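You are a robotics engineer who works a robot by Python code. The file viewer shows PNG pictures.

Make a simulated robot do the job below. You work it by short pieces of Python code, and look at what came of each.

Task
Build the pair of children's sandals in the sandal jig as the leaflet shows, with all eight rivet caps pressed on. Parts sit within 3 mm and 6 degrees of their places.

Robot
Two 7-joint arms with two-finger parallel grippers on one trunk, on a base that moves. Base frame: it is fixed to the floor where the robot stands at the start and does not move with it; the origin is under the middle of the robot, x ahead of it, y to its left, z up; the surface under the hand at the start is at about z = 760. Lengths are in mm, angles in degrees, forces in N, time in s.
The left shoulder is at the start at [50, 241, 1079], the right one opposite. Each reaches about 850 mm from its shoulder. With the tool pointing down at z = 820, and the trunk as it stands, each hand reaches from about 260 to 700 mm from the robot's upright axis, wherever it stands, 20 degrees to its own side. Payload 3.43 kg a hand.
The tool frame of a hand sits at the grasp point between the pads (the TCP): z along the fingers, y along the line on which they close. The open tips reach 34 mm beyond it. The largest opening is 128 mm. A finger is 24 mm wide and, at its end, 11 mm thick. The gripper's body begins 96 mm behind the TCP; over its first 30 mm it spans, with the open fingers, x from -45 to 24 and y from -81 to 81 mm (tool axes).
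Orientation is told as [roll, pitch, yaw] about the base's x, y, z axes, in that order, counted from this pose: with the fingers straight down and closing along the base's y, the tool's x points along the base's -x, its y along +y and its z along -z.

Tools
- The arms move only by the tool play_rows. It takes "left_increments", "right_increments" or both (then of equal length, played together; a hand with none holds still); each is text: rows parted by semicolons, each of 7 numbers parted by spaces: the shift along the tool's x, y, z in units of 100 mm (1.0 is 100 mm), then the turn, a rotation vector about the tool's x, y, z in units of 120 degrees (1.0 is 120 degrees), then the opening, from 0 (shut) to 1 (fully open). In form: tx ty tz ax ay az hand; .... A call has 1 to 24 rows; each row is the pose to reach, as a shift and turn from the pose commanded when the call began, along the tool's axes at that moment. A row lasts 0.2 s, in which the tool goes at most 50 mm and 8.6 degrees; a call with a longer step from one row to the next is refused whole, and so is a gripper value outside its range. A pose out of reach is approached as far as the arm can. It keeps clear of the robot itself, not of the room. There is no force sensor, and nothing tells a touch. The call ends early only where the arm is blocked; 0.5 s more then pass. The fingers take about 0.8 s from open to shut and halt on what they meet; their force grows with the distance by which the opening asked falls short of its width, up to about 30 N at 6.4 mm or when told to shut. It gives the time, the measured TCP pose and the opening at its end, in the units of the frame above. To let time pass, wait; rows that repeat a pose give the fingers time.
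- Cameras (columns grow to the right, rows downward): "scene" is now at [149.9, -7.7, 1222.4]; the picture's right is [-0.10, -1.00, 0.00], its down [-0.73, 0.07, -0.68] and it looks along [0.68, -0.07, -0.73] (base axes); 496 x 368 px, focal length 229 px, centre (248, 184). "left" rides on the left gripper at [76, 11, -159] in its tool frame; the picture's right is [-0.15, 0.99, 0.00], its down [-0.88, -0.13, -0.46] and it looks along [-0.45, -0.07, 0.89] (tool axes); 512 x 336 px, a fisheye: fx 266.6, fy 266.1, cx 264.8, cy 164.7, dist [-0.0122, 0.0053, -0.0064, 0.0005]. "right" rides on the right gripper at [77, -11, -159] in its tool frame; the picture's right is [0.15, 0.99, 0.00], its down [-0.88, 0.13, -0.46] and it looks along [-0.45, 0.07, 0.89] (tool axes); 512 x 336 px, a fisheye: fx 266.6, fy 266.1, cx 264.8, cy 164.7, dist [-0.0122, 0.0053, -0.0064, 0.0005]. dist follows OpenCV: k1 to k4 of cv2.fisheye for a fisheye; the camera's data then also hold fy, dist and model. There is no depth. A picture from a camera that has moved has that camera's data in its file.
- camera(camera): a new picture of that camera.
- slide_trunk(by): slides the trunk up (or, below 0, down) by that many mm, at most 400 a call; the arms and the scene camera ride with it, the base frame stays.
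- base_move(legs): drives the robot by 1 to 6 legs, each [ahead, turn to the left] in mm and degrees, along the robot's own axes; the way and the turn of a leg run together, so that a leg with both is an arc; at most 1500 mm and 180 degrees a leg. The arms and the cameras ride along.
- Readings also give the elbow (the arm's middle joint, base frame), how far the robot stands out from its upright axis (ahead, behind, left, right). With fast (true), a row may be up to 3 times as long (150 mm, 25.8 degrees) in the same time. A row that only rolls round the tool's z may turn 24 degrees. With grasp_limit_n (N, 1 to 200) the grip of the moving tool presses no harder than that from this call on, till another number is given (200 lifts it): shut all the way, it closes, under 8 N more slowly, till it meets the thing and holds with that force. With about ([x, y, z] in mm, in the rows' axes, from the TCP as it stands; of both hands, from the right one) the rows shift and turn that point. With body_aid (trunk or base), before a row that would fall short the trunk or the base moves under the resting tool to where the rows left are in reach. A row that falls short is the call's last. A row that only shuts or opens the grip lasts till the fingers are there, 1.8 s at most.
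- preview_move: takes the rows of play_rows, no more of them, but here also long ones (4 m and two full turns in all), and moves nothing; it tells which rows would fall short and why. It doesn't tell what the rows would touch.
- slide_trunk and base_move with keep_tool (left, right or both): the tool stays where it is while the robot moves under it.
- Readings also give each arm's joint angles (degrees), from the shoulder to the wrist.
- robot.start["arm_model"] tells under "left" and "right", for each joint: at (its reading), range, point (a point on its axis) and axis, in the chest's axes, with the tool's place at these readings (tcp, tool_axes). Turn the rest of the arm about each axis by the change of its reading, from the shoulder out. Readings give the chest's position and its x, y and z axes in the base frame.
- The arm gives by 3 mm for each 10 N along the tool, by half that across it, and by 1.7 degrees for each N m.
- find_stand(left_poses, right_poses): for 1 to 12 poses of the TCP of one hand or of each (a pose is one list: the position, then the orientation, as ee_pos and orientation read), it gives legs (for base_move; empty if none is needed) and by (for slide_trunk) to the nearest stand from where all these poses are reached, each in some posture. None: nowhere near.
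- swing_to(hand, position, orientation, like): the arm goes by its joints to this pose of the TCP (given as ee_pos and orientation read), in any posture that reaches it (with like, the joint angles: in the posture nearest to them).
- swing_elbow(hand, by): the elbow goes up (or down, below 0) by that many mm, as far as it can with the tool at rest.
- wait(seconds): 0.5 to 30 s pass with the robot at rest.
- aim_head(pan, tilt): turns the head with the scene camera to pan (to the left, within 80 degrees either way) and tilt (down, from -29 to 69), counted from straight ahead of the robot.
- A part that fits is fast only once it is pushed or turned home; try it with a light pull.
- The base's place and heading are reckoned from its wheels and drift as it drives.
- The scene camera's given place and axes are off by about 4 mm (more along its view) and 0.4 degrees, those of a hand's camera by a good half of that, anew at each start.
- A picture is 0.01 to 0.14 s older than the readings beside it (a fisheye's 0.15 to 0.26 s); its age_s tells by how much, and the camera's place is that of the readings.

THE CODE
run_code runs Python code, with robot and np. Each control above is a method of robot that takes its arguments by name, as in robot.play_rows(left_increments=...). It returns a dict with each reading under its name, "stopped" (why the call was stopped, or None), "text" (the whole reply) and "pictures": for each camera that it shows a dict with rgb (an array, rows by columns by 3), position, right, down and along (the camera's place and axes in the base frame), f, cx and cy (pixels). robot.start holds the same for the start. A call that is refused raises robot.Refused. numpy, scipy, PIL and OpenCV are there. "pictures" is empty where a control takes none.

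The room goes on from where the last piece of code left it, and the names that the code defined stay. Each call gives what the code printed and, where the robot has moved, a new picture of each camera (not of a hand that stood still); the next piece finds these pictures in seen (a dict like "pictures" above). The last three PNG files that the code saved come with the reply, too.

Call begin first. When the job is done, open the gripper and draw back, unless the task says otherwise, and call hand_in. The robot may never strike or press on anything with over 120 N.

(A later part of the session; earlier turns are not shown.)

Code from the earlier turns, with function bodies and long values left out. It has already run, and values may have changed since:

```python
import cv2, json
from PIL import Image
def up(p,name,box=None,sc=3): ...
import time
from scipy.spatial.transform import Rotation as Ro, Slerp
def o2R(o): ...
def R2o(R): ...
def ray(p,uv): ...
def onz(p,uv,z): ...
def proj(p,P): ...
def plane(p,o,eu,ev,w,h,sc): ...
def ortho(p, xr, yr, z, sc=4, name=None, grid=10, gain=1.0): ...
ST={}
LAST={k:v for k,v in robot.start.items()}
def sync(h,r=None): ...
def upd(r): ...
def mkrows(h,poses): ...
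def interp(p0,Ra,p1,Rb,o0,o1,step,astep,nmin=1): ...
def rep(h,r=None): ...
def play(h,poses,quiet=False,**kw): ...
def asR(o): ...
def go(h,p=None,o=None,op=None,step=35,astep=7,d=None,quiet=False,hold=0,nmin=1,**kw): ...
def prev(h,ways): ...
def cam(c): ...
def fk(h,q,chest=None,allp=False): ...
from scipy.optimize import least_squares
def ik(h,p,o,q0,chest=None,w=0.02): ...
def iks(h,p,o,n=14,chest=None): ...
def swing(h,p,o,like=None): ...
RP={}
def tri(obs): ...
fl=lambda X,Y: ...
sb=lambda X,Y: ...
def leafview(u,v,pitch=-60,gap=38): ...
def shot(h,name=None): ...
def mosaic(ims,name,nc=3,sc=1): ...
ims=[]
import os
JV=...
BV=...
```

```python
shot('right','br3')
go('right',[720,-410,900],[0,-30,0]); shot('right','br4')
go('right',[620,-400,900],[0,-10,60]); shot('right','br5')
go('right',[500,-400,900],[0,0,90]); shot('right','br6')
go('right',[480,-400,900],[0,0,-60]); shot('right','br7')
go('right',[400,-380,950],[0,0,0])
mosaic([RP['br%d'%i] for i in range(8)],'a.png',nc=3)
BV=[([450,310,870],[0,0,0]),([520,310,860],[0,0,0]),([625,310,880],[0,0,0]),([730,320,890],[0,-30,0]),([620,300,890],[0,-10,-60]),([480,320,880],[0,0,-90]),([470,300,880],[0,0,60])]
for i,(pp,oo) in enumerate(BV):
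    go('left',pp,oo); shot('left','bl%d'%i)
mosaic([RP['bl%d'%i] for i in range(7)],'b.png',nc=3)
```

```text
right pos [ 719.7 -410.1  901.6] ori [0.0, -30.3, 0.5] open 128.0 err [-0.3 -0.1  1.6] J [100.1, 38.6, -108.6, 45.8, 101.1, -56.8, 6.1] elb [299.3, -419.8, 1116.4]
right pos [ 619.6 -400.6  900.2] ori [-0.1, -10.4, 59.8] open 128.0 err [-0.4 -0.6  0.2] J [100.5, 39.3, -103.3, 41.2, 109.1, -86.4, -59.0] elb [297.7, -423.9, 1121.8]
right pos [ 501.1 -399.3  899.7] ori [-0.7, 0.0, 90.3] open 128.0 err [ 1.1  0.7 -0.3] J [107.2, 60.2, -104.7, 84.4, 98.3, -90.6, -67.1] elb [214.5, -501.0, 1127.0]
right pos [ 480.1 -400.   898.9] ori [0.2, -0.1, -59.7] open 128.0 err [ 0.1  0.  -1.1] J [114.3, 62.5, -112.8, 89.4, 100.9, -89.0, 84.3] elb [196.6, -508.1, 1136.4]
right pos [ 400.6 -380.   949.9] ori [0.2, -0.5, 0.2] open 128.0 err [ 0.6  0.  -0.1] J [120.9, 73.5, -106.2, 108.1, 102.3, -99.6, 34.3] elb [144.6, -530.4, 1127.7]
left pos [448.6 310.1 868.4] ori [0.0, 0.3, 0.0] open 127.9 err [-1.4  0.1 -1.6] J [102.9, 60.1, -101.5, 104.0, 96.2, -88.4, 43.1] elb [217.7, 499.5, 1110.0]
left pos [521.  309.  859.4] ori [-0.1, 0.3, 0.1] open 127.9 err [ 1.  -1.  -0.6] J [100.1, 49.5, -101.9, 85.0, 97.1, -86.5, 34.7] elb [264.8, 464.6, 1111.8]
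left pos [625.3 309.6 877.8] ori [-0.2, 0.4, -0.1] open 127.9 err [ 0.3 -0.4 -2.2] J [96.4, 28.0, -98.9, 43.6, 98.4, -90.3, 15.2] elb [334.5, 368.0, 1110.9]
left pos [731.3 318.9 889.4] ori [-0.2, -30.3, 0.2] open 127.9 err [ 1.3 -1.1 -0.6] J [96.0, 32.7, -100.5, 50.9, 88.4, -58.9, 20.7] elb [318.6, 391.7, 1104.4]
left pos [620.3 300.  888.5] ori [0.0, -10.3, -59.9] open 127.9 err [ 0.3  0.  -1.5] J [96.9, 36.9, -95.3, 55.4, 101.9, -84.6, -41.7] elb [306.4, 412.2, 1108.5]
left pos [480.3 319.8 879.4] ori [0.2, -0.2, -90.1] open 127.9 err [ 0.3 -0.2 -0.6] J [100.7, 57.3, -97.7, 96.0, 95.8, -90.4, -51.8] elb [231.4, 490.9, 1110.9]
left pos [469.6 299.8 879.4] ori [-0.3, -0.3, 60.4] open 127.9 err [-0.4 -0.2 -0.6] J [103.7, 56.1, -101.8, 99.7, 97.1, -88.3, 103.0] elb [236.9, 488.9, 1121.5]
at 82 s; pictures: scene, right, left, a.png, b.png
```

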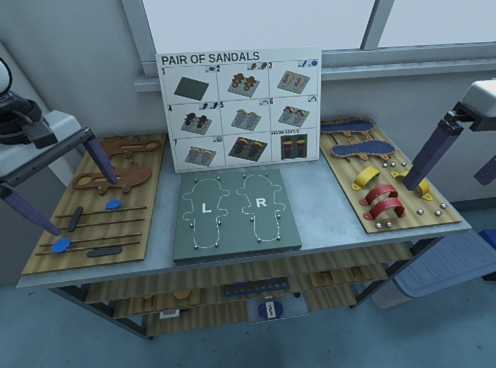

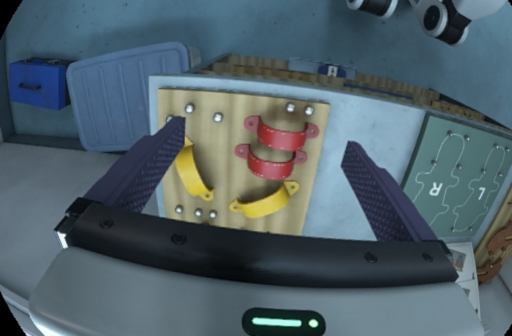

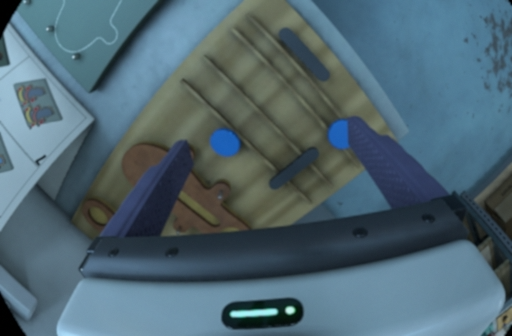

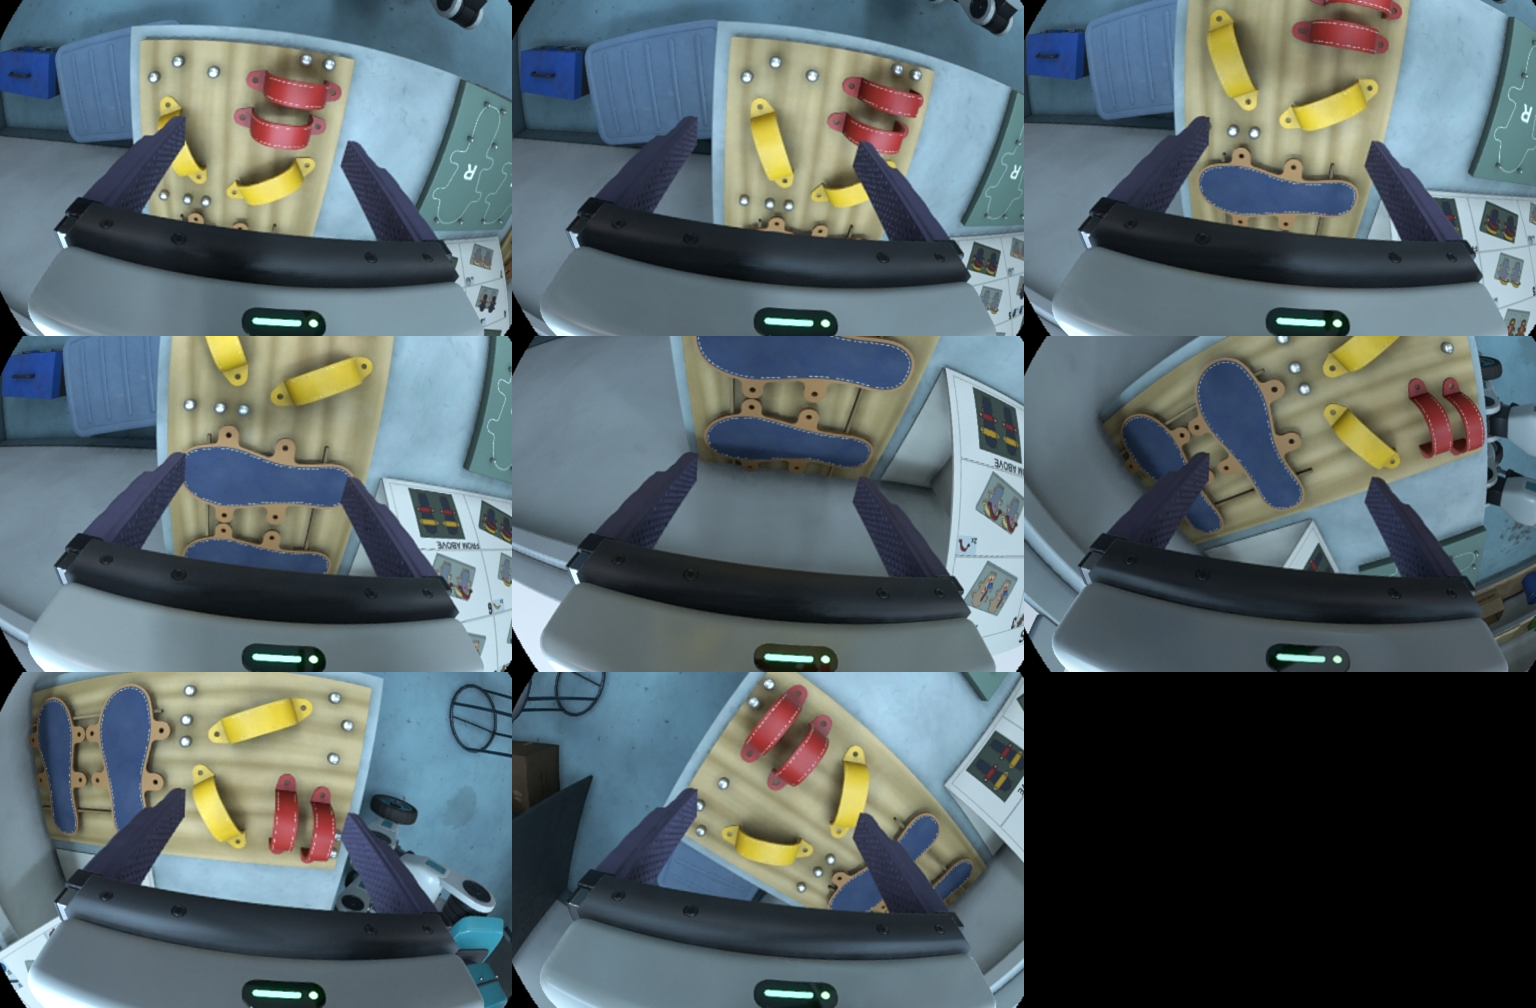

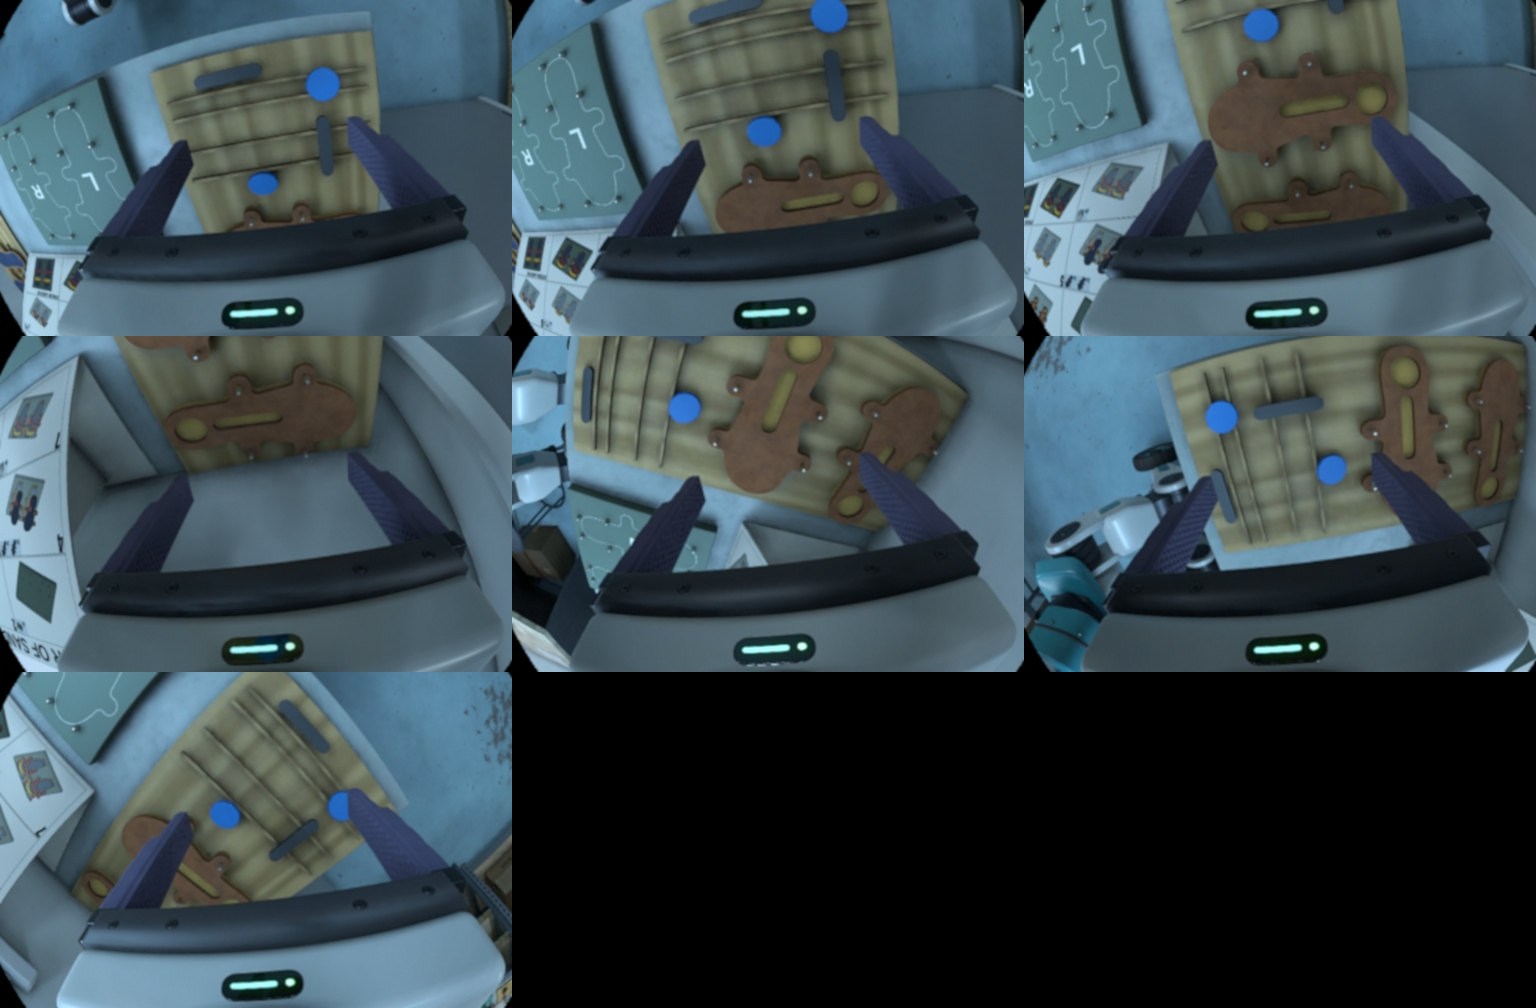

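```python
JV=[([470,60,870],[0,0,60]),([480,70,860],[0,0,90]),([470,0,880],[0,0,0]),([480,60,850],[0,0,0]),([480,-70,850],[0,0,0]),([480,0,960],[0,0,0]),([560,0,880],[0,-25,0]),([500,20,890],[0,0,-45]),([480,-20,870],[0,0,-90]),([450,0,880],[0,0,-135])]
for i,(pp,oo) in enumerate(JV):
    go('left',pp,oo,quiet=True); shot('left','jl%d'%i)
go('left',[420,300,950],[0,0,-45])
mosaic([RP['jl%d'%i] for i in range(10)],'a.png',nc=3)
ortho(RP['jr13'],(360,620),(-150,150),780,sc=4,name='b.png',grid=20)
```

```text
left pos [419.9 299.9 948.5] ori [0.0, 0.2, -45.2] open 127.9 err [-0.1 -0.1 -1.5] J [108.1, 61.7, -93.2, 108.6, 102.3, -99.4, 2.6] elb [207.5, 504.3, 1134.2]
at 101 s; pictures: scene, left, a.png, b.png
```

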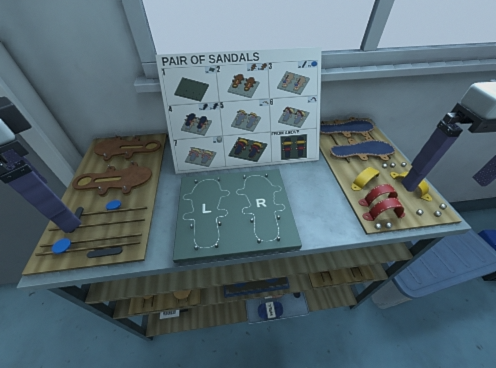

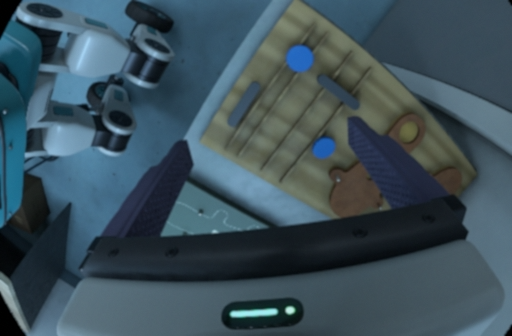

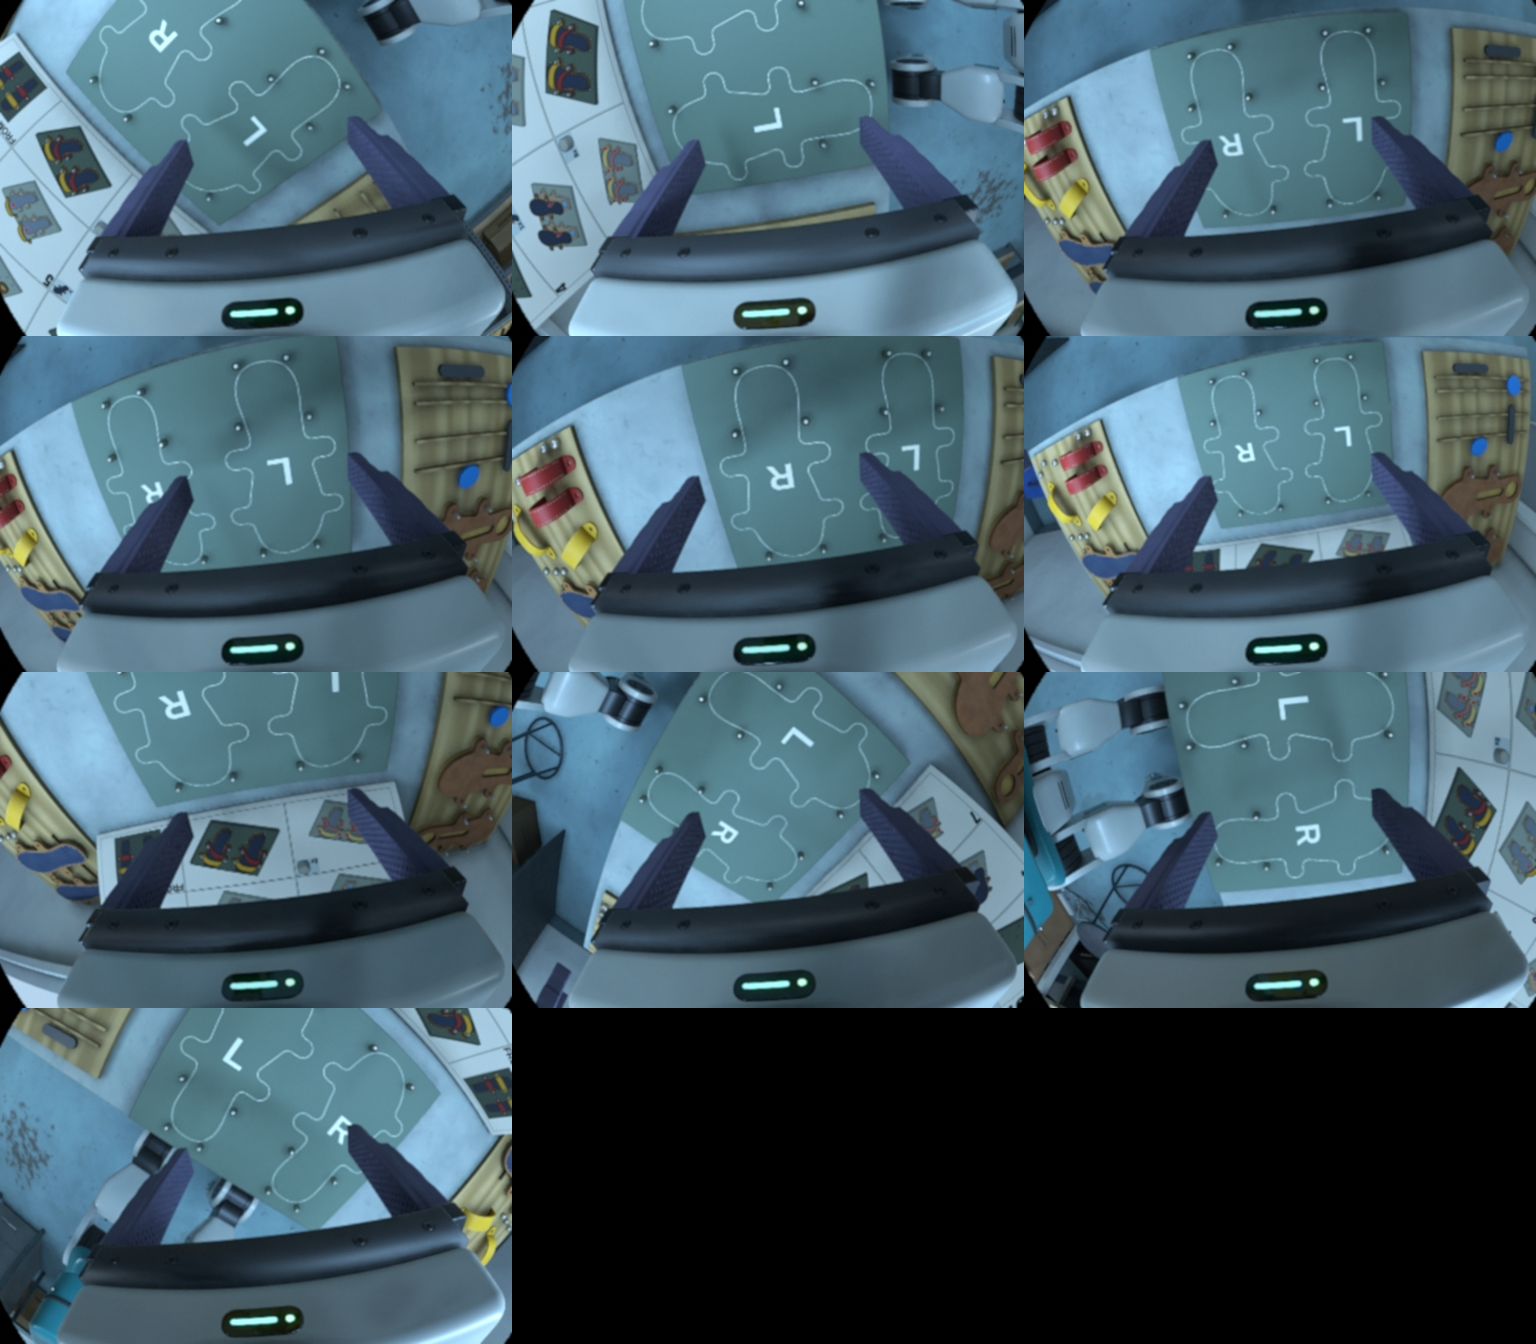

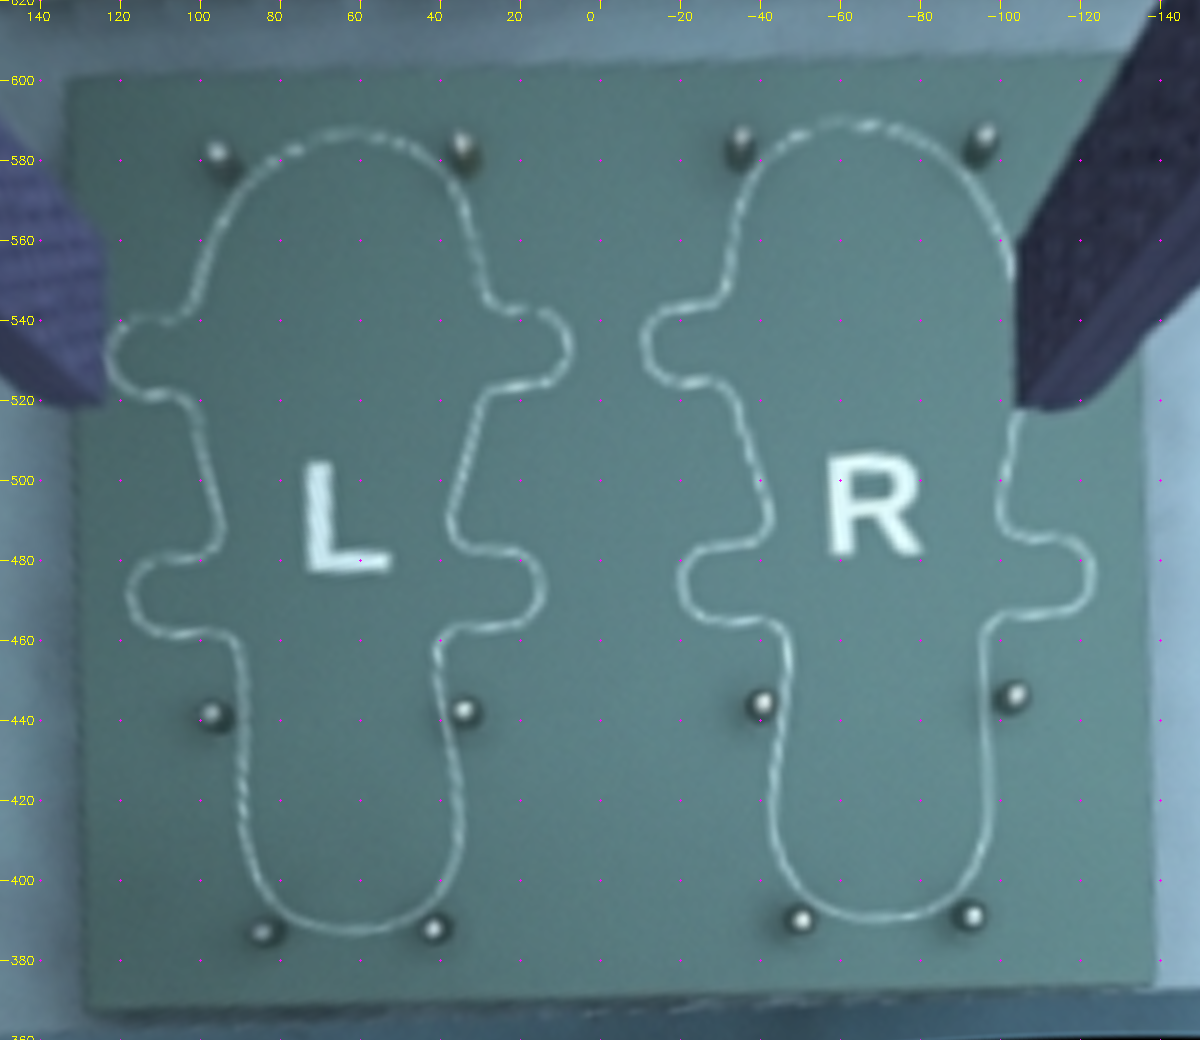

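```python
MASK={}
def mk(polys):
    m=np.ones((336,512),np.uint8)*255
    for q in polys: cv2.fillPoly(m,[np.array(q,np.int32)],0)
    return cv2.erode(m,np.ones((5,5),np.uint8),borderValue=0)
MASK['right']=mk([[(186,115),(186,148),(140,218),(75,200),(140,135),(170,115)],[(342,140),(360,140),(395,180),(440,245),(378,243),(340,172)],[(0,200),(75,198),(140,215),(260,230),(380,240),(511,240),(511,335),(0,335)]])
MASK['left']=mk([[(178,140),(192,140),(193,172),(158,238),(100,238),(140,175)],[(347,115),(365,116),(395,140),(455,197),(393,212),(347,148)],[(0,236),(160,234),(270,226),(393,209),(511,195),(511,335),(0,335)]])
CAL={'left':np.zeros(6),'right':np.zeros(6)}
def corr(p,c=None,dv=None):
    # returns a picture dict with corrected mount (c: shift in camera axes, turn in deg) and per-view correction dv (base axes, about TCP)
    p=p.get('raw',p)
    c=CAL[p['hand']] if c is None else c
    M=np.c_[p['right'],p['down'],p['along']]
    U,_,Vt=np.linalg.svd(M); M=U@Vt
    pos=p['position']+M@c[:3]; M=M@Ro.from_rotvec(np.radians(c[3:6])).as_matrix()
    if dv is not None:
        D=Ro.from_rotvec(np.radians(dv[3:])).as_matrix(); pos=p['ee']+dv[:3]+D@(pos-p['ee']); M=D@M
    q=dict(p); q.update(position=pos,right=M[:,0],down=M[:,1],along=M[:,2],raw=p); return q
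def hp(im,sc):
    g=im.astype(np.float32).mean(2); g=cv2.GaussianBlur(g,(0,0),0.5*sc); b=cv2.GaussianBlur(g,(0,0),3*sc)
    return np.clip((g-b)/(b+5),0,None)
def omask(p,xr,yr,z,sc):
    q=dict(p); q['rgb']=MASK[p['hand']]; return ortho(q,xr,yr,z,sc)>250
def peak(res):
    _,mx,_,(u,v)=cv2.minMaxLoc(res)
    if 0<u<res.shape[1]-1 and 0<v<res.shape[0]-1:
        du=0.5*(res[v,u-1]-res[v,u+1])/(res[v,u-1]-2*mx+res[v,u+1]); dv=0.5*(res[v-1,u]-res[v+1,u])/(res[v-1,u]-2*mx+res[v+1,u])
        return u+du,v+dv,mx
    return u,v,0
FE=np.array([(531,112),(533,17),(471,108),(473,24),(490,66),(534,-21),(536,-116),(475,-30),(477,-113),(494,-68)],float)
def patch(p,c,z,r,sc=4):
    xr=(c[0]-r,c[0]+r); yr=(c[1]-r,c[1]+r)
    return hp(plane(p,[xr[1],yr[1],z],[0,-1,0],[-1,0,0],2*r+1e-6,2*r+1e-6,sc),sc), plane(dict(p,rgb=MASK[p['hand']]),[xr[1],yr[1],z],[0,-1,0],[-1,0,0],2*r+1e-6,2*r+1e-6,sc)>250
views=['jr%d'%i for i in range(5,17)]+['jl%d'%i for i in range(10)]
ZJ=780.
TPL=[]
for k,c in enumerate(FE):
    v='jr12' if k<5 else 'jr11'
    t,m=patch(corr(RP[v]),c,ZJ,16); TPL.append(t); print(k,m.mean())
def match(p,c,z,t,rs=7,sc=4):
    r=t.shape[0]//(2*sc)
    im,m=patch(p,c,z,r+rs)
    u,v,s=peak(cv2.matchTemplate(im,t,cv2.TM_CCOEFF_NORMED))
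    ok=m[int(v):int(v)+t.shape[0],int(u):int(u)+t.shape[1]].mean()
    return np.array([c[0]-(v/sc-rs),c[1]-(u/sc-rs),z]),s,ok
def collect(DV=None):
    OBS=[]
    for vi,v in enumerate(views):
        p=corr(RP[v],dv=None if DV is None else DV[vi])
        for k,c in enumerate(FE):
            X,s,ok=match(p,c,ZJ,TPL[k])
            if s>0.7 and ok>0.97: OBS.append((vi,k,proj(p,X)[0]))
    return OBS
def BA(OBS):
    nv=len(views); vi=np.array([o[0] for o in OBS]); ki=np.array([o[1] for o in OBS]); uv=np.array([o[2] for o in OBS])
    def un(x): return {'left':x[:6],'right':x[6:12]},x[12],x[13:33].reshape(10,2),x[33:].reshape(nv,6)
    def f(x):
        C,z,F,DV=un(x); out=np.zeros_like(uv)
        for i,v in enumerate(views):
            s=vi==i
            if s.any(): out[s]=proj(corr(RP[v],C[RP[v]['hand']],DV[i]),np.c_[F[ki[s]],np.full(s.sum(),z)])-uv[s]
        return np.r_[out.ravel()/0.2,(DV/np.array([.5,.5,.5,.15,.15,.15])).ravel(),x[:12]/np.array([2.5,2.5,2.5,.3,.3,.3]*2)]
    r=least_squares(f,np.r_[CAL['left'],CAL['right'],ZJ,FE.ravel(),np.zeros(nv*6)],loss='soft_l1',f_scale=2)
    cov=np.linalg.inv(r.jac.T@r.jac); sd=np.sqrt(np.diag(cov))
    print('n',len(OBS),'rms px',np.sqrt(np.mean(r.fun[:uv.size]**2))*0.2,'sd',sd[:15])
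    return un(r.x)
OBS=collect(); C,z,F,DV=BA(OBS); print(C,z,F,DV)
```

```text
0 1.0
1 1.0
2 1.0
3 1.0
4 1.0
5 1.0
6 1.0
7 1.0
8 1.0
9 1.0
n 139 rms px 0.14577622644299884 sd [0.7  0.94 1.25 0.14 0.15 0.15 0.55 0.85 1.25 0.1  0.12 0.14 1.59 0.44 0.47]
{'left': array([ -1.78,   2.08, -10.7 ,   0.06,   0.14,  -0.14]), 'right': array([-0.76,  0.19, -7.03, -0.04, -0.01, -0.02])} 778.9934812472533 [[ 529.11  112.5 ]
 [ 532.01   15.25]
 [ 467.62  108.11]
 [ 470.28   22.  ]
 [ 487.49   65.18]
 [ 534.9   -21.72]
 [ 537.29 -119.71]
 [ 474.04  -31.49]
 [ 476.39 -116.77]
 [ 493.85  -70.43]] [[ 1.03  0.7   0.    0.02 -0.1  -0.26]
 [-0.19 -1.95  0.3  -0.05  0.1  -0.83]
 [-0.23  0.73  0.11  0.05  0.03  0.55]
 [-0.1   0.12 -0.1   0.01  0.03  0.66]
 [ 0.1  -3.23  0.27 -0.17 -0.02  0.28]
 [ 0.34 -1.12  0.03 -0.06 -0.07 -1.39]
 [-0.3  -1.41 -0.3  -0.1   0.02  0.14]
 [-1.88  0.04 -1.18 -0.11  0.14  0.34]
 [ 0.48  1.83  0.26  0.26 -0.15  0.14]
 [-0.84 -0.19  0.87 -0.11  0.24  0.08]
 [-0.54 -0.49 -0.88 -0.1   0.1  -0.64]
 [-0.65  0.73  0.18  0.09  0.08 -0.97]
 [ 1.48  6.55  0.22  0.18 -0.15 -0.07]
 [ 0.84  0.03  0.07  0.06 -0.03 -0.87]
 [-0.72  2.07 -0.65  0.07  0.14  1.94]
 [-2.4  -2.9   0.72 -0.09  0.06 -0.22]
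 [ 0.28  1.48 -0.42  0.16  0.02 -0.12]
 [ 0.13 -2.07 -0.57 -0.32 -0.05 -0.19]
 [-0.95  0.01  1.91  0.24  0.35 -0.27]
 [ 4.77 -2.2   0.12 -0.19 -0.23  0.86]
 [ 1.34  3.84 -0.12  0.13 -0.11  2.52]
 [ 0.33  0.28 -0.32  0.03 -0.02  0.36]]
at 101 s; pictures: none, as the robot has not moved
```

```python
def shot(h,name=None,w=0.6):
    if w: upd(robot.wait(seconds=w))
    r=robot.camera(camera=h); p=r['pictures'][h]
    if h!='scene':
        p['ee']=np.array(LAST[h+'_ee_pos']); p['eo']=np.array(LAST[h+'_orientation']); p['hand']=h
        p['cmd']=(ST[h]['p'].copy(),ST[h]['R'].copy()); p['open']=LAST[h+'_opening']; p['q']=np.array(LAST[h+'_joint angles'])
    p['t']=LAST['t']
    if name: RP[name]=p
    return corr(p) if h!='scene' else p
JVl=[([470,60,870],[0,0,60]),([480,70,860],[0,0,90]),([470,0,880],[0,0,0]),([480,60,850],[0,0,0]),([480,-70,850],[0,0,0]),([480,0,960],[0,0,0]),([540,0,880],[0,-25,0]),([480,0,880],[20,0,0]),([480,0,880],[-20,0,0]),([500,20,890],[0,0,-45]),([480,-20,870],[0,0,-90]),([450,0,880],[0,0,-135]),([470,0,880],[0,15,-60])]
go('left',[450,150,920],[0,0,20],quiet=True)
for i,(pp,oo) in enumerate(JVl):
    go('left',pp,oo,quiet=True); shot('left','jl%d'%i); p=RP['jl%d'%i]; print(p['ee']-pp,p['eo']-oo,p['age_s'])
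go('left',[420,300,950],[0,0,-45])
JVr=[([490,-60,870],[0,0,-60]),([490,-60,860],[0,0,-90]),([470,0,880],[0,0,0]),([480,-70,850],[0,0,0]),([480,60,850],[0,0,0]),([480,0,960],[0,0,0]),([540,0,880],[0,-25,0]),([480,0,880],[20,0,0]),([480,0,880],[-20,0,0]),([500,-20,890],[0,0,45]),([480,10,870],[0,0,90]),([450,0,880],[0,0,135]),([470,0,880],[0,15,60])]
go('right',[450,-150,920],[0,0,-20],quiet=True)
for i,(pp,oo) in enumerate(JVr):
    go('right',pp,oo,quiet=True); shot('right','jr%d'%i); p=RP['jr%d'%i]; print(p['ee']-pp,p['eo']-oo,p['age_s'])
go('right',[420,-330,950],[0,0,45])
```

```text
[-0.9  0.7 -0.3] [-0.3  0.  -0.2] 0.248
[ 0.4 -0.5 -1.3] [-0.1  0.   0. ] 0.244
[-0.5 -1.  -1. ] [0.1 0.1 0.1] 0.237
[-0.3  0.2 -1.5] [0.1 0.1 0.1] 0.235
[ 1.9  0.1 -0.2] [0.1 0.1 0.1] 0.232
[ 1.2  0.2 -0.4] [-0.1 -0.2  0. ] 0.228
[-0.2 -1.7 -0.6] [-0.2 -0.1  0.2] 0.259
[ 0.4 -0.1 -1.2] [-0.3  0.   0.1] 0.255
[ 0.1  0.  -0.6] [ 0.  -0.2  0. ] 0.234
[-0.8 -1.3 -1.3] [ 0.1 -0.2  0.1] 0.229
[ 0.2 -1.   0.1] [0.  0.1 0. ] 0.241
[-1.2 -1.  -1.8] [0.1 0.1 0.1] 0.237
[-0.6 -0.2  0.5] [ 0.1  0.1 -0.2] 0.231
left pos [420.2 300.3 949.7] ori [0.0, -0.2, -45.0] open 127.9 err [ 0.2  0.3 -0.3] J [108.0, 61.9, -92.4, 108.4, 102.5, -99.9, 2.5] elb [209.4, 505.4, 1129.6]
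[-1.2 -1.1  0.8] [0.3 0.1 0. ] 0.212
[ 0.  -1.3 -0.3] [0.3 0.  0. ] 0.209
[-0.5 -0.9 -0.8] [0.1 0.  0.3] 0.202
[ 0.4 -0.3  1. ] [0.1 0.  0.3] 0.2
[ 0.6 -0.4  0.5] [ 0.1 -0.1  0.3] 0.196
[-0.9 -2.6  0.4] [0.1 0.  0.3] 0.226
[-1.2 -1.7  0.2] [ 0.  -0.1  0.1] 0.223
[-1.3 -0.6 -0.5] [ 0.3 -0.3  0. ] 0.219
[-0.6 -0.6  0.1] [-0.1 -0.3  0. ] 0.215
[-0.6 -1.2 -0.1] [-0.3 -0.4  0.2] 0.211
[ 0.1 -0.5  1.5] [-0.1 -0.1  0.2] 0.223
[ 0.1 -0.8  1.3] [-0.3  0.2  0. ] 0.202
[-0.4 -0.7  1.1] [-0.3 -0.3  0. ] 0.213
right pos [ 419.9 -331.   949.4] ori [0.0, -0.3, 45.1] open 128.0 err [-0.1 -1.  -0.6] J [116.6, 65.4, -102.6, 107.2, 104.0, -97.5, -3.6] elb [183.0, -513.1, 1140.0]
at 170 s; pictures: scene, right
```

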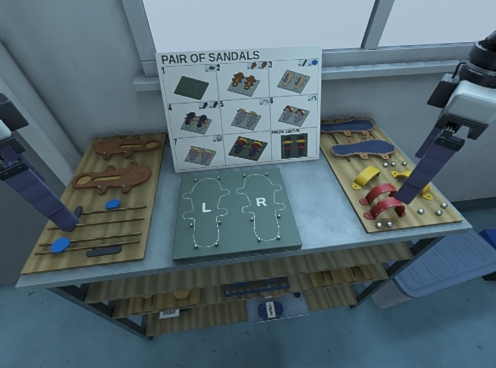

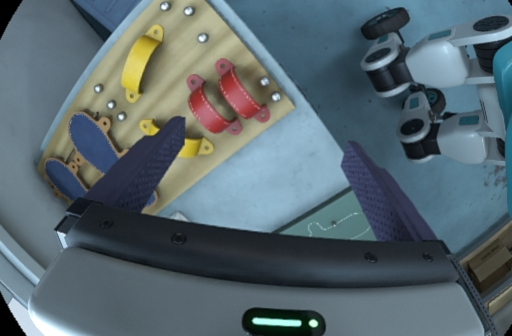

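```python
views=['jr%d'%i for i in range(13)]+['jl%d'%i for i in range(13)]
TPL=[patch(corr(RP['jr4' if k<5 else 'jr3']),c,ZJ,16)[0] for k,c in enumerate(FE)]
OBS=collect(); C,z,F,DV=BA(OBS); print(C,z,F,DV)
```

```text
n 188 rms px 0.06613086872695854 sd [0.47 0.54 0.65 0.09 0.1  0.12 0.47 0.54 0.64 0.09 0.1  0.12 0.76 0.36 0.4 ]
{'left': array([-2.24,  0.91, -4.3 , -0.01,  0.17, -0.06]), 'right': array([-0.44, -1.  , -0.91, -0.04,  0.11, -0.39])} 778.3159655971998 [[ 530.35  112.28]
 [ 533.23   16.2 ]
 [ 469.57  107.82]
 [ 472.26   22.68]
 [ 489.3    65.4 ]
 [ 534.13  -19.22]
 [ 536.97 -115.45]
 [ 474.36  -28.93]
 [ 477.03 -112.95]
 [ 493.99  -67.2 ]] [[-0.11 -0.69 -0.1  -0.1   0.01  0.  ]
 [-0.53 -0.74  0.29 -0.05  0.03  0.01]
 [-0.57 -0.45  0.22 -0.08  0.04  0.06]
 [-0.04  0.77  0.54  0.07 -0.05  0.08]
 [-0.62 -0.32  0.64 -0.11  0.03  0.01]
 [-0.22  0.28  0.01  0.07  0.05  0.  ]
 [-0.07  0.14 -0.06  0.03  0.01 -0.  ]
 [-0.64  0.54 -0.7   0.05  0.11 -0.1 ]
 [-0.31  0.03 -1.02 -0.02  0.04  0.08]
 [ 0.58 -0.75  0.07 -0.06 -0.08 -0.01]
 [-0.17  1.82 -0.93  0.02  0.1   0.03]
 [-1.59 -0.09  0.69 -0.02  0.11 -0.  ]
 [-0.04 -0.22  0.07 -0.05  0.   -0.02]
 [ 0.57  0.73  0.25  0.03 -0.08  0.01]
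 [ 0.3  -0.7  -0.04 -0.07 -0.04  0.08]
 [ 0.66 -0.53  0.06 -0.06 -0.08 -0.01]
 [-0.09  0.12  0.18  0.    0.01  0.01]
 [-0.13  0.66 -0.67 -0.03  0.06  0.01]
 [ 0.36  0.11  0.16  0.03 -0.09  0.07]
 [-0.33 -0.35 -0.53 -0.04  0.02 -0.03]
 [ 0.46 -0.58 -0.22 -0.09 -0.06 -0.02]
 [ 0.6  -0.13 -1.24  0.17 -0.08 -0.02]
 [-0.08 -0.    0.21  0.01 -0.02 -0.02]
 [ 1.26 -0.14  0.48 -0.04 -0.14  0.01]
 [ 0.67  1.12  0.07  0.16 -0.08 -0.08]
 [-0.03  0.44  0.76  0.14 -0.02 -0.03]]
at 170 s; pictures: none, as the robot has not moved
```

```python
CAL.update(C); ZJ=z; JF=F.copy()
for h,rg_ in (('right',range(13)),('left',range(13,26))):
    A=[]
    for i in rg_:
        p=RP[views[i]]; true=p['ee']+DV[i][:3]; 
        Rt=Ro.from_rotvec(np.radians(DV[i][3:])).as_matrix()@o2R(p['eo'])
        Rc=p['cmd'][1]
        fkp=fk(h,p['q'],[0,0,1077])[0]
        A.append(np.r_[true-p['cmd'][0],np.degrees(Ro.from_matrix(Rt@Rc.T).as_rotvec()),DV[i],p['ee']-p['cmd'][0]])
    A=np.array(A); print(h); print(A); print('mean',A.mean(0)); print('sd',A.std(0))
# nominal mount
for h in ('left','right'):
    p=RP['j%s2'%h[0]]; R=o2R(p['eo']); print(h,R.T@(p['position']-p['ee']),R.T@(corr(p)['position']-p['ee']))
```

```text
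right
[[-1.31 -1.79  0.7   0.13 -0.2  -0.   -0.11 -0.69 -0.1  -0.1   0.01  0.   -1.2  -1.1   0.8 ]
 [-0.53 -2.04 -0.01 -0.05 -0.27  0.01 -0.53 -0.74  0.29 -0.05  0.03  0.01  0.   -1.3  -0.3 ]
 [-1.07 -1.35 -0.58  0.02  0.04  0.36 -0.57 -0.45  0.22 -0.08  0.04  0.06 -0.5  -0.9  -0.8 ]
 [ 0.36  0.47  1.54  0.17 -0.05  0.38 -0.04  0.77  0.54  0.07 -0.05  0.08  0.4  -0.3   1.  ]
 [-0.02 -0.72  1.14 -0.01 -0.07  0.32 -0.62 -0.32  0.64 -0.11  0.03  0.01  0.6  -0.4   0.5 ]
 [-1.12 -2.32  0.41  0.17  0.05  0.3  -0.22  0.28  0.01  0.07  0.05  0.   -0.9  -2.6   0.4 ]
 [-1.27 -1.56  0.14  0.03 -0.09  0.1  -0.07  0.14 -0.06  0.03  0.01 -0.   -1.2  -1.7   0.2 ]
 [-1.94 -0.06 -1.2   0.35 -0.19 -0.1  -0.64  0.54 -0.7   0.05  0.11 -0.1  -1.3  -0.6  -0.5 ]
 [-0.91 -0.57 -0.92 -0.12 -0.26  0.08 -0.31  0.03 -1.02 -0.02  0.04  0.08 -0.6  -0.6   0.1 ]
 [-0.02 -1.95 -0.03  0.02 -0.58  0.19  0.58 -0.75  0.07 -0.06 -0.08 -0.01 -0.6  -1.2  -0.1 ]
 [-0.07  1.32  0.57  0.12  0.    0.23 -0.17  1.82 -0.93  0.02  0.1   0.03  0.1  -0.5   1.5 ]
 [-1.49 -0.89  1.99  0.05 -0.25 -0.   -1.59 -0.09  0.69 -0.02  0.11 -0.    0.1  -0.8   1.3 ]
 [-0.44 -0.92  1.17  0.06 -0.4   0.05 -0.04 -0.22  0.07 -0.05  0.   -0.02 -0.4  -0.7   1.1 ]]
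mean [-0.76 -0.95  0.38  0.07 -0.17  0.15 -0.33  0.03 -0.02 -0.02  0.03  0.01 -0.42 -0.98  0.4 ]
sd [0.66 1.02 0.91 0.11 0.17 0.15 0.48 0.69 0.54 0.06 0.05 0.05 0.6  0.6  0.69]
left
[[-0.33  1.43 -0.05 -0.12 -0.34 -0.19  0.57  0.73  0.25  0.03 -0.08  0.01 -0.9   0.7  -0.3 ]
 [ 0.7  -1.2  -1.34 -0.07 -0.14  0.08  0.3  -0.7  -0.04 -0.07 -0.04  0.08  0.4  -0.5  -1.3 ]
 [ 0.16 -1.53 -0.94  0.04  0.02  0.09  0.66 -0.53  0.06 -0.06 -0.08 -0.01 -0.5  -1.   -1.  ]
 [-0.39  0.32 -1.32  0.1   0.11  0.11 -0.09  0.12  0.18  0.    0.01  0.01 -0.3   0.2  -1.5 ]
 [ 1.77  0.76 -0.87  0.07  0.16  0.11 -0.13  0.66 -0.67 -0.03  0.06  0.01  1.9   0.1  -0.2 ]
 [ 1.56  0.31 -0.24 -0.07 -0.29  0.07  0.36  0.11  0.16  0.03 -0.09  0.07  1.2   0.2  -0.4 ]
 [-0.53 -2.05 -1.13 -0.22 -0.08  0.09 -0.33 -0.35 -0.53 -0.04  0.02 -0.03 -0.2  -1.7  -0.6 ]
 [ 0.86 -0.68 -1.42 -0.39 -0.06  0.08  0.46 -0.58 -0.22 -0.09 -0.06 -0.02  0.4  -0.1  -1.2 ]
 [ 0.7  -0.13 -1.84  0.17 -0.28 -0.02  0.6  -0.13 -1.24  0.17 -0.08 -0.02  0.1   0.   -0.6 ]
 [-0.88 -1.3  -1.09 -0.06 -0.23  0.08 -0.08 -0.    0.21  0.01 -0.02 -0.02 -0.8  -1.3  -1.3 ]
 [ 1.46 -1.14  0.58  0.06 -0.14  0.01  1.26 -0.14  0.48 -0.04 -0.14  0.01  0.2  -1.    0.1 ]
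 [-0.53  0.12 -1.73  0.16 -0.23  0.02  0.67  1.12  0.07  0.16 -0.08 -0.08 -1.2  -1.   -1.8 ]
 [-0.63  0.24  1.26  0.27 -0.06 -0.25 -0.03  0.44  0.76  0.14 -0.02 -0.03 -0.6  -0.2   0.5 ]]
mean [ 0.3  -0.37 -0.78 -0.   -0.12  0.02  0.33  0.06 -0.04  0.02 -0.05  0.   -0.02 -0.43 -0.74]
sd [0.89 0.98 0.88 0.17 0.15 0.11 0.43 0.53 0.5  0.08 0.05 0.04 0.83 0.68 0.65]
left [  77.46   11.61 -158.65] [  78.93    9.57 -162.89]
right [  75.06  -10.43 -159.32] [  76.29  -11.06 -159.67]
at 170 s; pictures: none, as the robot has not moved
```

```python
MOUNT={}
for h,rg_ in (('right',range(13)),('left',range(13,26))):
    A=[];B=[];Cc=[];D=[]
    for i in rg_:
        p=RP[views[i]]; t=corr(p,dv=DV[i]); M=np.c_[t['right'],t['down'],t['along']]
        def rel(pp,R,t=t,M=M): return np.r_[R.T@(t['position']-pp),np.degrees(Ro.from_matrix(R.T@M).as_rotvec())]
        A.append(rel(p['ee'],o2R(p['eo']))); B.append(rel(*p['cmd'])); Cc.append(rel(*fk(h,p['q'],[0,0,1077])))
        M0=np.c_[p['right'],p['down'],p['along']]
        D.append(rel(p['ee'],o2R(p['eo']),p,M0))
    for nm,X in (('true vs read',A),('true vs cmd',B),('true vs fk',Cc),('given vs read',D)):
        X=np.array(X); print(h,nm,X.mean(0),X.std(0))
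    print(np.array(D))
```

```text
right true vs read [  77.12  -11.88 -159.67  -22.38  -19.27   79.56] [0.38 0.66 0.77 0.07 0.08 0.06]
right true vs cmd [  77.76  -12.79 -159.95  -22.48  -19.31   79.42] [1.01 0.89 0.52 0.15 0.22 0.1 ]
right true vs fk [  77.24  -12.17 -160.88  -22.37  -19.28   79.56] [0.38 0.41 1.52 0.07 0.06 0.07]
right given vs read [  75.99  -11.28 -159.35  -22.35  -19.27   79.97] [0.75 0.96 1.11 0.06 0.08 0.09]
[[  75.87  -10.49 -159.12  -22.34  -19.2    79.93]
 [  77.2   -10.66 -159.66  -22.21  -19.33   79.92]
 [  75.06  -10.43 -159.32  -22.42  -19.36   80.07]
 [  75.87  -12.63 -157.22  -22.31  -19.29   80.15]
 [  75.78  -10.92 -158.75  -22.37  -19.26   80.1 ]
 [  75.75  -10.03 -159.22  -22.35  -19.39   80.04]
 [  75.84  -11.16 -158.98  -22.35  -19.28   79.91]
 [  74.73  -11.7  -161.48  -22.39  -19.39   79.84]
 [  75.99  -11.66 -160.47  -22.45  -19.27   80.01]
 [  75.43  -10.33 -160.28  -22.31  -19.22   79.99]
 [  77.56  -11.61 -160.32  -22.28  -19.19   79.92]
 [  76.56  -13.62 -157.56  -22.38  -19.1    79.9 ]
 [  76.17  -11.39 -159.12  -22.44  -19.22   79.88]]
left true vs read [  78.98    8.99 -162.61  -20.2   -23.13   96.27] [0.64 0.58 0.69 0.07 0.09 0.08]
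left true vs cmd [  78.63    8.72 -161.88  -20.19  -23.15   96.25] [0.73 0.94 0.4  0.15 0.2  0.09]
left true vs fk [  78.49    8.86 -164.36  -20.19  -23.1    96.26] [0.46 0.45 1.59 0.12 0.1  0.06]
left given vs read [  77.49   11.03 -158.38  -20.06  -23.25   96.38] [0.85 0.83 0.9  0.07 0.07 0.09]
[[  78.84   10.79 -157.96  -20.06  -23.17   96.3 ]
 [  75.9    11.82 -159.52  -20.08  -23.16   96.55]
 [  77.46   11.61 -158.65  -20.01  -23.26   96.42]
 [  77.46   10.61 -158.05  -20.03  -23.24   96.37]
 [  78.26    9.81 -158.55  -20.18  -23.33   96.37]
 [  78.45   11.32 -157.59  -19.94  -23.33   96.42]
 [  77.15   12.73 -158.43  -20.08  -23.36   96.38]
 [  78.07   11.69 -158.33  -20.09  -23.15   96.54]
 [  77.79   10.35 -159.85  -20.04  -23.25   96.38]
 [  77.07   11.44 -159.05  -19.99  -23.18   96.32]
 [  77.97    9.6  -157.36  -20.08  -23.27   96.36]
 [  77.05   11.02 -159.25  -20.19  -23.25   96.34]
 [  75.93   10.62 -156.4   -20.07  -23.3    96.17]]
at 170 s; pictures: none, as the robot has not moved
```

```python
NOM={'left':np.array([77.5,11.0,-158.4]),'right':np.array([76.0,-11.3,-159.3])}
def fuse(p):
    if 'pos0' in p: return
    R=o2R(p['eo']); p['pos0']=p['position'].copy(); p['ee0']=p['ee'].copy()
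    e=(p['ee']+p['position']-R@NOM[p['hand']])/2
    p['ee']=e; p['position']=e+R@NOM[p['hand']]
for v in views: fuse(RP[v])
_shot=shot
def shot(h,name=None,w=0.6):
    q=_shot(h,name,w)
    if h=='scene': return q
    fuse(q['raw']); return corr(q['raw'])
def G(k): return corr(RP[k]) if 'hand' in RP[k] else RP[k]
FE=JF.copy()
TPL=[patch(G('jr4' if k<5 else 'jr3'),c,ZJ,16)[0] for k,c in enumerate(FE)]
OBS=collect(); C,z,F,DV=BA(OBS); print(C,z,F,DV.std(0)); CAL.update(C); ZJ=z; JF=F.copy()
for h in ('left','right'):
    p=G('j%s2'%h[0]); R=o2R(p['eo']); print(h,R.T@(p['position']-p['ee']))
BV=[([480,-400,870],[0,0,45]),([470,-370,870],[0,0,0]),([480,-470,860],[0,0,0]),([570,-400,860],[0,0,0]),([620,-400,860],[0,0,0]),([690,-410,860],[0,-20,0]),([680,-400,870],[0,-20,60]),([520,-400,870],[0,0,90]),([480,-400,870],[0,0,-60])]
for i,(pp,oo) in enumerate(BV):
    go('right',pp,oo,quiet=True); shot('right','br%d'%i)
go('right',[400,-380,950],[0,0,0])
BV=[([450,310,850],[0,0,0]),([520,310,850],[0,0,0]),([625,310,850],[0,0,0]),([700,320,860],[0,-20,0]),([680,320,860],[0,-20,-60]),([600,320,860],[0,0,-90]),([470,320,860],[0,0,-90]),([590,330,860],[0,0,90]),([460,320,860],[0,0,90])]
for i,(pp,oo) in enumerate(BV):
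    go('left',pp,oo,quiet=True); shot('left','bl%d'%i)
go('left',[420,350,950],[0,0,0])
mosaic([RP['br%d'%i] for i in range(9)],'a.png',nc=3)
mosaic([RP['bl%d'%i] for i in range(9)],'b.png',nc=3)
```

```text
n 189 rms px 0.05143002440463871 sd [0.44 0.53 0.61 0.09 0.1  0.11 0.46 0.52 0.61 0.09 0.1  0.12 0.71 0.34 0.37]
{'left': array([-2.23,  0.99, -4.05,  0.01,  0.14,  0.03]), 'right': array([-0.52, -1.12, -0.84, -0.08,  0.1 , -0.31])} 778.580567221297 [[ 530.04  111.89]
 [ 532.92   15.71]
 [ 469.16  107.51]
 [ 471.78   22.07]
 [ 488.97   64.96]
 [ 533.86  -19.08]
 [ 536.64 -115.11]
 [ 474.14  -28.85]
 [ 476.75 -112.65]
 [ 493.78  -66.99]] [0.35 0.36 0.34 0.06 0.05 0.04]
left [  78.78    8.94 -162.46]
right [  77.29  -12.02 -159.53]
STOPPED None t: 184.7
left_ee_pos: [419.6, 300.4, 948.2]
left_orientation: [0.1, 0.2, -45.0]
left_opening: 127.9
left_joint angles: [110.4, 61.6, -94.9, 108.3, 103.3, -99.3, 2.4]
left_elbow: [201.7, 501.2, 1131.3]
right_ee_pos: [528.9, -354.7, 868.7]
right_orientation: [-0.2, 0.1, 72.1]
right_opening: 128.0
right_joint angles: [102.5, 51.9, -104.1, 80.3, 98.0, -87.0, -45.0]
right_elbow: [250.4, -473.1, 1118.4]
right joints allow a turn about the tool's z of: [220.0, -120.0]
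trunk travel left (down, up): [-250.0, 151.0]
robot x, y, heading: [-3.9, 3.0, 0.2]
stands out: [611.0, 280.0, 568.0, 538.0]
chest position: [0.9, -0.4, 1075.9]
chest axes: [[1.0, 0.0, -0.0002], [0.0, 1.0, -0.0001], [0.0002, 0.0001, 1.0]]
head pan, tilt: [-5.5, 47.2]
right pos [ 528.9 -354.7  868.7] ori [-0.2, 0.1, 72.1] open 128.0 err [ 8.9 45.3 -1.3] J [102.5, 51.9, -104.1, 80.3, 98.0, -87.0, -45.0] elb [250.4, -473.1, 1118.4]
Traceback (most recent call last):
  File "code20", line 22, in <module>
    go('right',pp,oo,quiet=True); shot('right','br%d'%i)
    ~~^^^^^^^^^^^^^^^^^^^^^^^^^^
  File "code3", line 47, in go
    return play(h,ps,quiet=quiet,**kw)
  File "code3", line 34, in play
    print('STOPPED',r['stopped'],r['text']); rep(h); sync(h); raise RuntimeError('stopped')
                                                              ^^^^^^^^^^^^^^^^^^^^^^^^^^^^^
RuntimeError: stopped
at 185 s; pictures: scene, right
```

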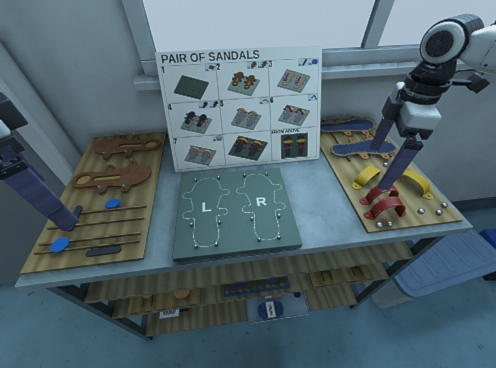

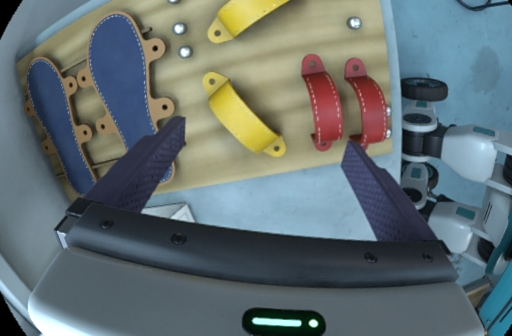

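```python
for i in range(7):
    p=RP['br%d'%i]; print(i,p['ee'],p['eo'],p['cmd'][0],R2o(p['cmd'][1]))
def play(h,poses,quiet=False,tol=10,**kw):
    for i in range(0,len(poses),24):
        ch=poses[i:i+24]
        r=upd(robot.play_rows(**{h+'_increments':mkrows(h,ch)},**kw))
        ST[h]=dict(p=ch[-1][0].copy(),R=ch[-1][1].copy(),o=ch[-1][2])
        e=np.linalg.norm(np.array(r[h+'_ee_pos'])-ST[h]['p'])
        ea=np.degrees(Ro.from_matrix(ST[h]['R'].T@o2R(r[h+'_orientation'])).magnitude())
        if r['stopped'] or e>tol or ea>3 or 'out of reach' in r['text'] or 'short' in r['text']:
            print('STOPPED',r['stopped'],[l for l in r['text'].split('\n') if 'reach' in l or 'short' in l or 'block' in l]); rep(h); sync(h); raise RuntimeError('stopped')
    if not quiet: rep(h)
    return r
BV=[([520,-400,870],[0,0,90]),([480,-400,870],[0,0,-60])]
for i,(pp,oo) in enumerate(BV):
    go('right',pp,oo); shot('right','br%d'%(i+7))
go('right',[400,-380,950],[0,0,0])
BV=[([450,310,850],[0,0,0]),([520,310,850],[0,0,0]),([625,310,850],[0,0,0]),([700,320,860],[0,-20,0]),([670,320,860],[0,-20,-60]),([600,320,860],[0,0,-90]),([470,320,860],[0,0,-90]),([590,330,860],[0,0,90]),([460,320,860],[0,0,90])]
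for i,(pp,oo) in enumerate(BV):
    go('left',pp,oo,quiet=True); shot('left','bl%d'%i)
go('left',[420,350,950],[0,0,0])
mosaic([RP['br%d'%i] for i in range(9)],'a.png',nc=3)
mosaic([RP['bl%d'%i] for i in range(9)],'b.png',nc=3)
```

```text
0 [ 480.57 -400.95  869.85] [ 0.  -0.3 45.1] [ 480. -400.  870.] [ 0.  0. 45.]
1 [ 469.57 -369.62  870.56] [-0.1 -0.4 -0.2] [ 470. -370.  870.] [-0.  0.  0.]
2 [ 479.88 -470.26  860.04] [ 0.1 -0.2  0. ] [ 480. -470.  860.] [-0.  0.  0.]
3 [ 569.72 -401.31  861.41] [ 0.1 -0.3  0. ] [ 570. -400.  860.] [-0.  0.  0.]
4 [ 619.92 -400.86  860.86] [ 0.1 -0.3  0. ] [ 620. -400.  860.] [-0.  0.  0.]
5 [ 690.47 -409.78  861.32] [ -0.1 -20.3   0.1] [ 690. -410.  860.] [ -0. -20.  -0.]
6 [ 682.35 -402.94  867.33] [  0.  -20.3  42.3] [ 680. -400.  870.] [  0. -20.  60.]
right pos [ 521.7 -398.5  869.7] ori [-0.2, -0.5, 90.4] open 128.0 err [ 1.7  1.5 -0.3] J [101.7, 56.8, -102.6, 78.5, 97.2, -88.2, -69.4] elb [233.0, -488.2, 1111.2]
right pos [ 481.3 -397.5  868.4] ori [0.1, 0.1, -59.9] open 128.0 err [ 1.3  2.5 -1.6] J [104.5, 63.5, -105.6, 90.0, 96.5, -87.3, 85.4] elb [200.4, -511.4, 1113.4]
right pos [ 401.3 -380.   949.5] ori [0.2, 0.1, 0.3] open 128.0 err [ 1.3  0.  -0.5] J [113.1, 73.5, -98.0, 107.9, 100.8, -101.3, 34.8] elb [150.5, -529.5, 1123.0]
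left pos [419.5 350.6 949.3] ori [-0.1, -0.1, -0.3] open 127.9 err [-0.5  0.6 -0.7] J [108.5, 67.6, -93.1, 105.7, 100.8, -101.4, 38.7] elb [180.0, 518.1, 1119.8]
at 219 s; pictures: scene, right, left, a.png, b.png
```

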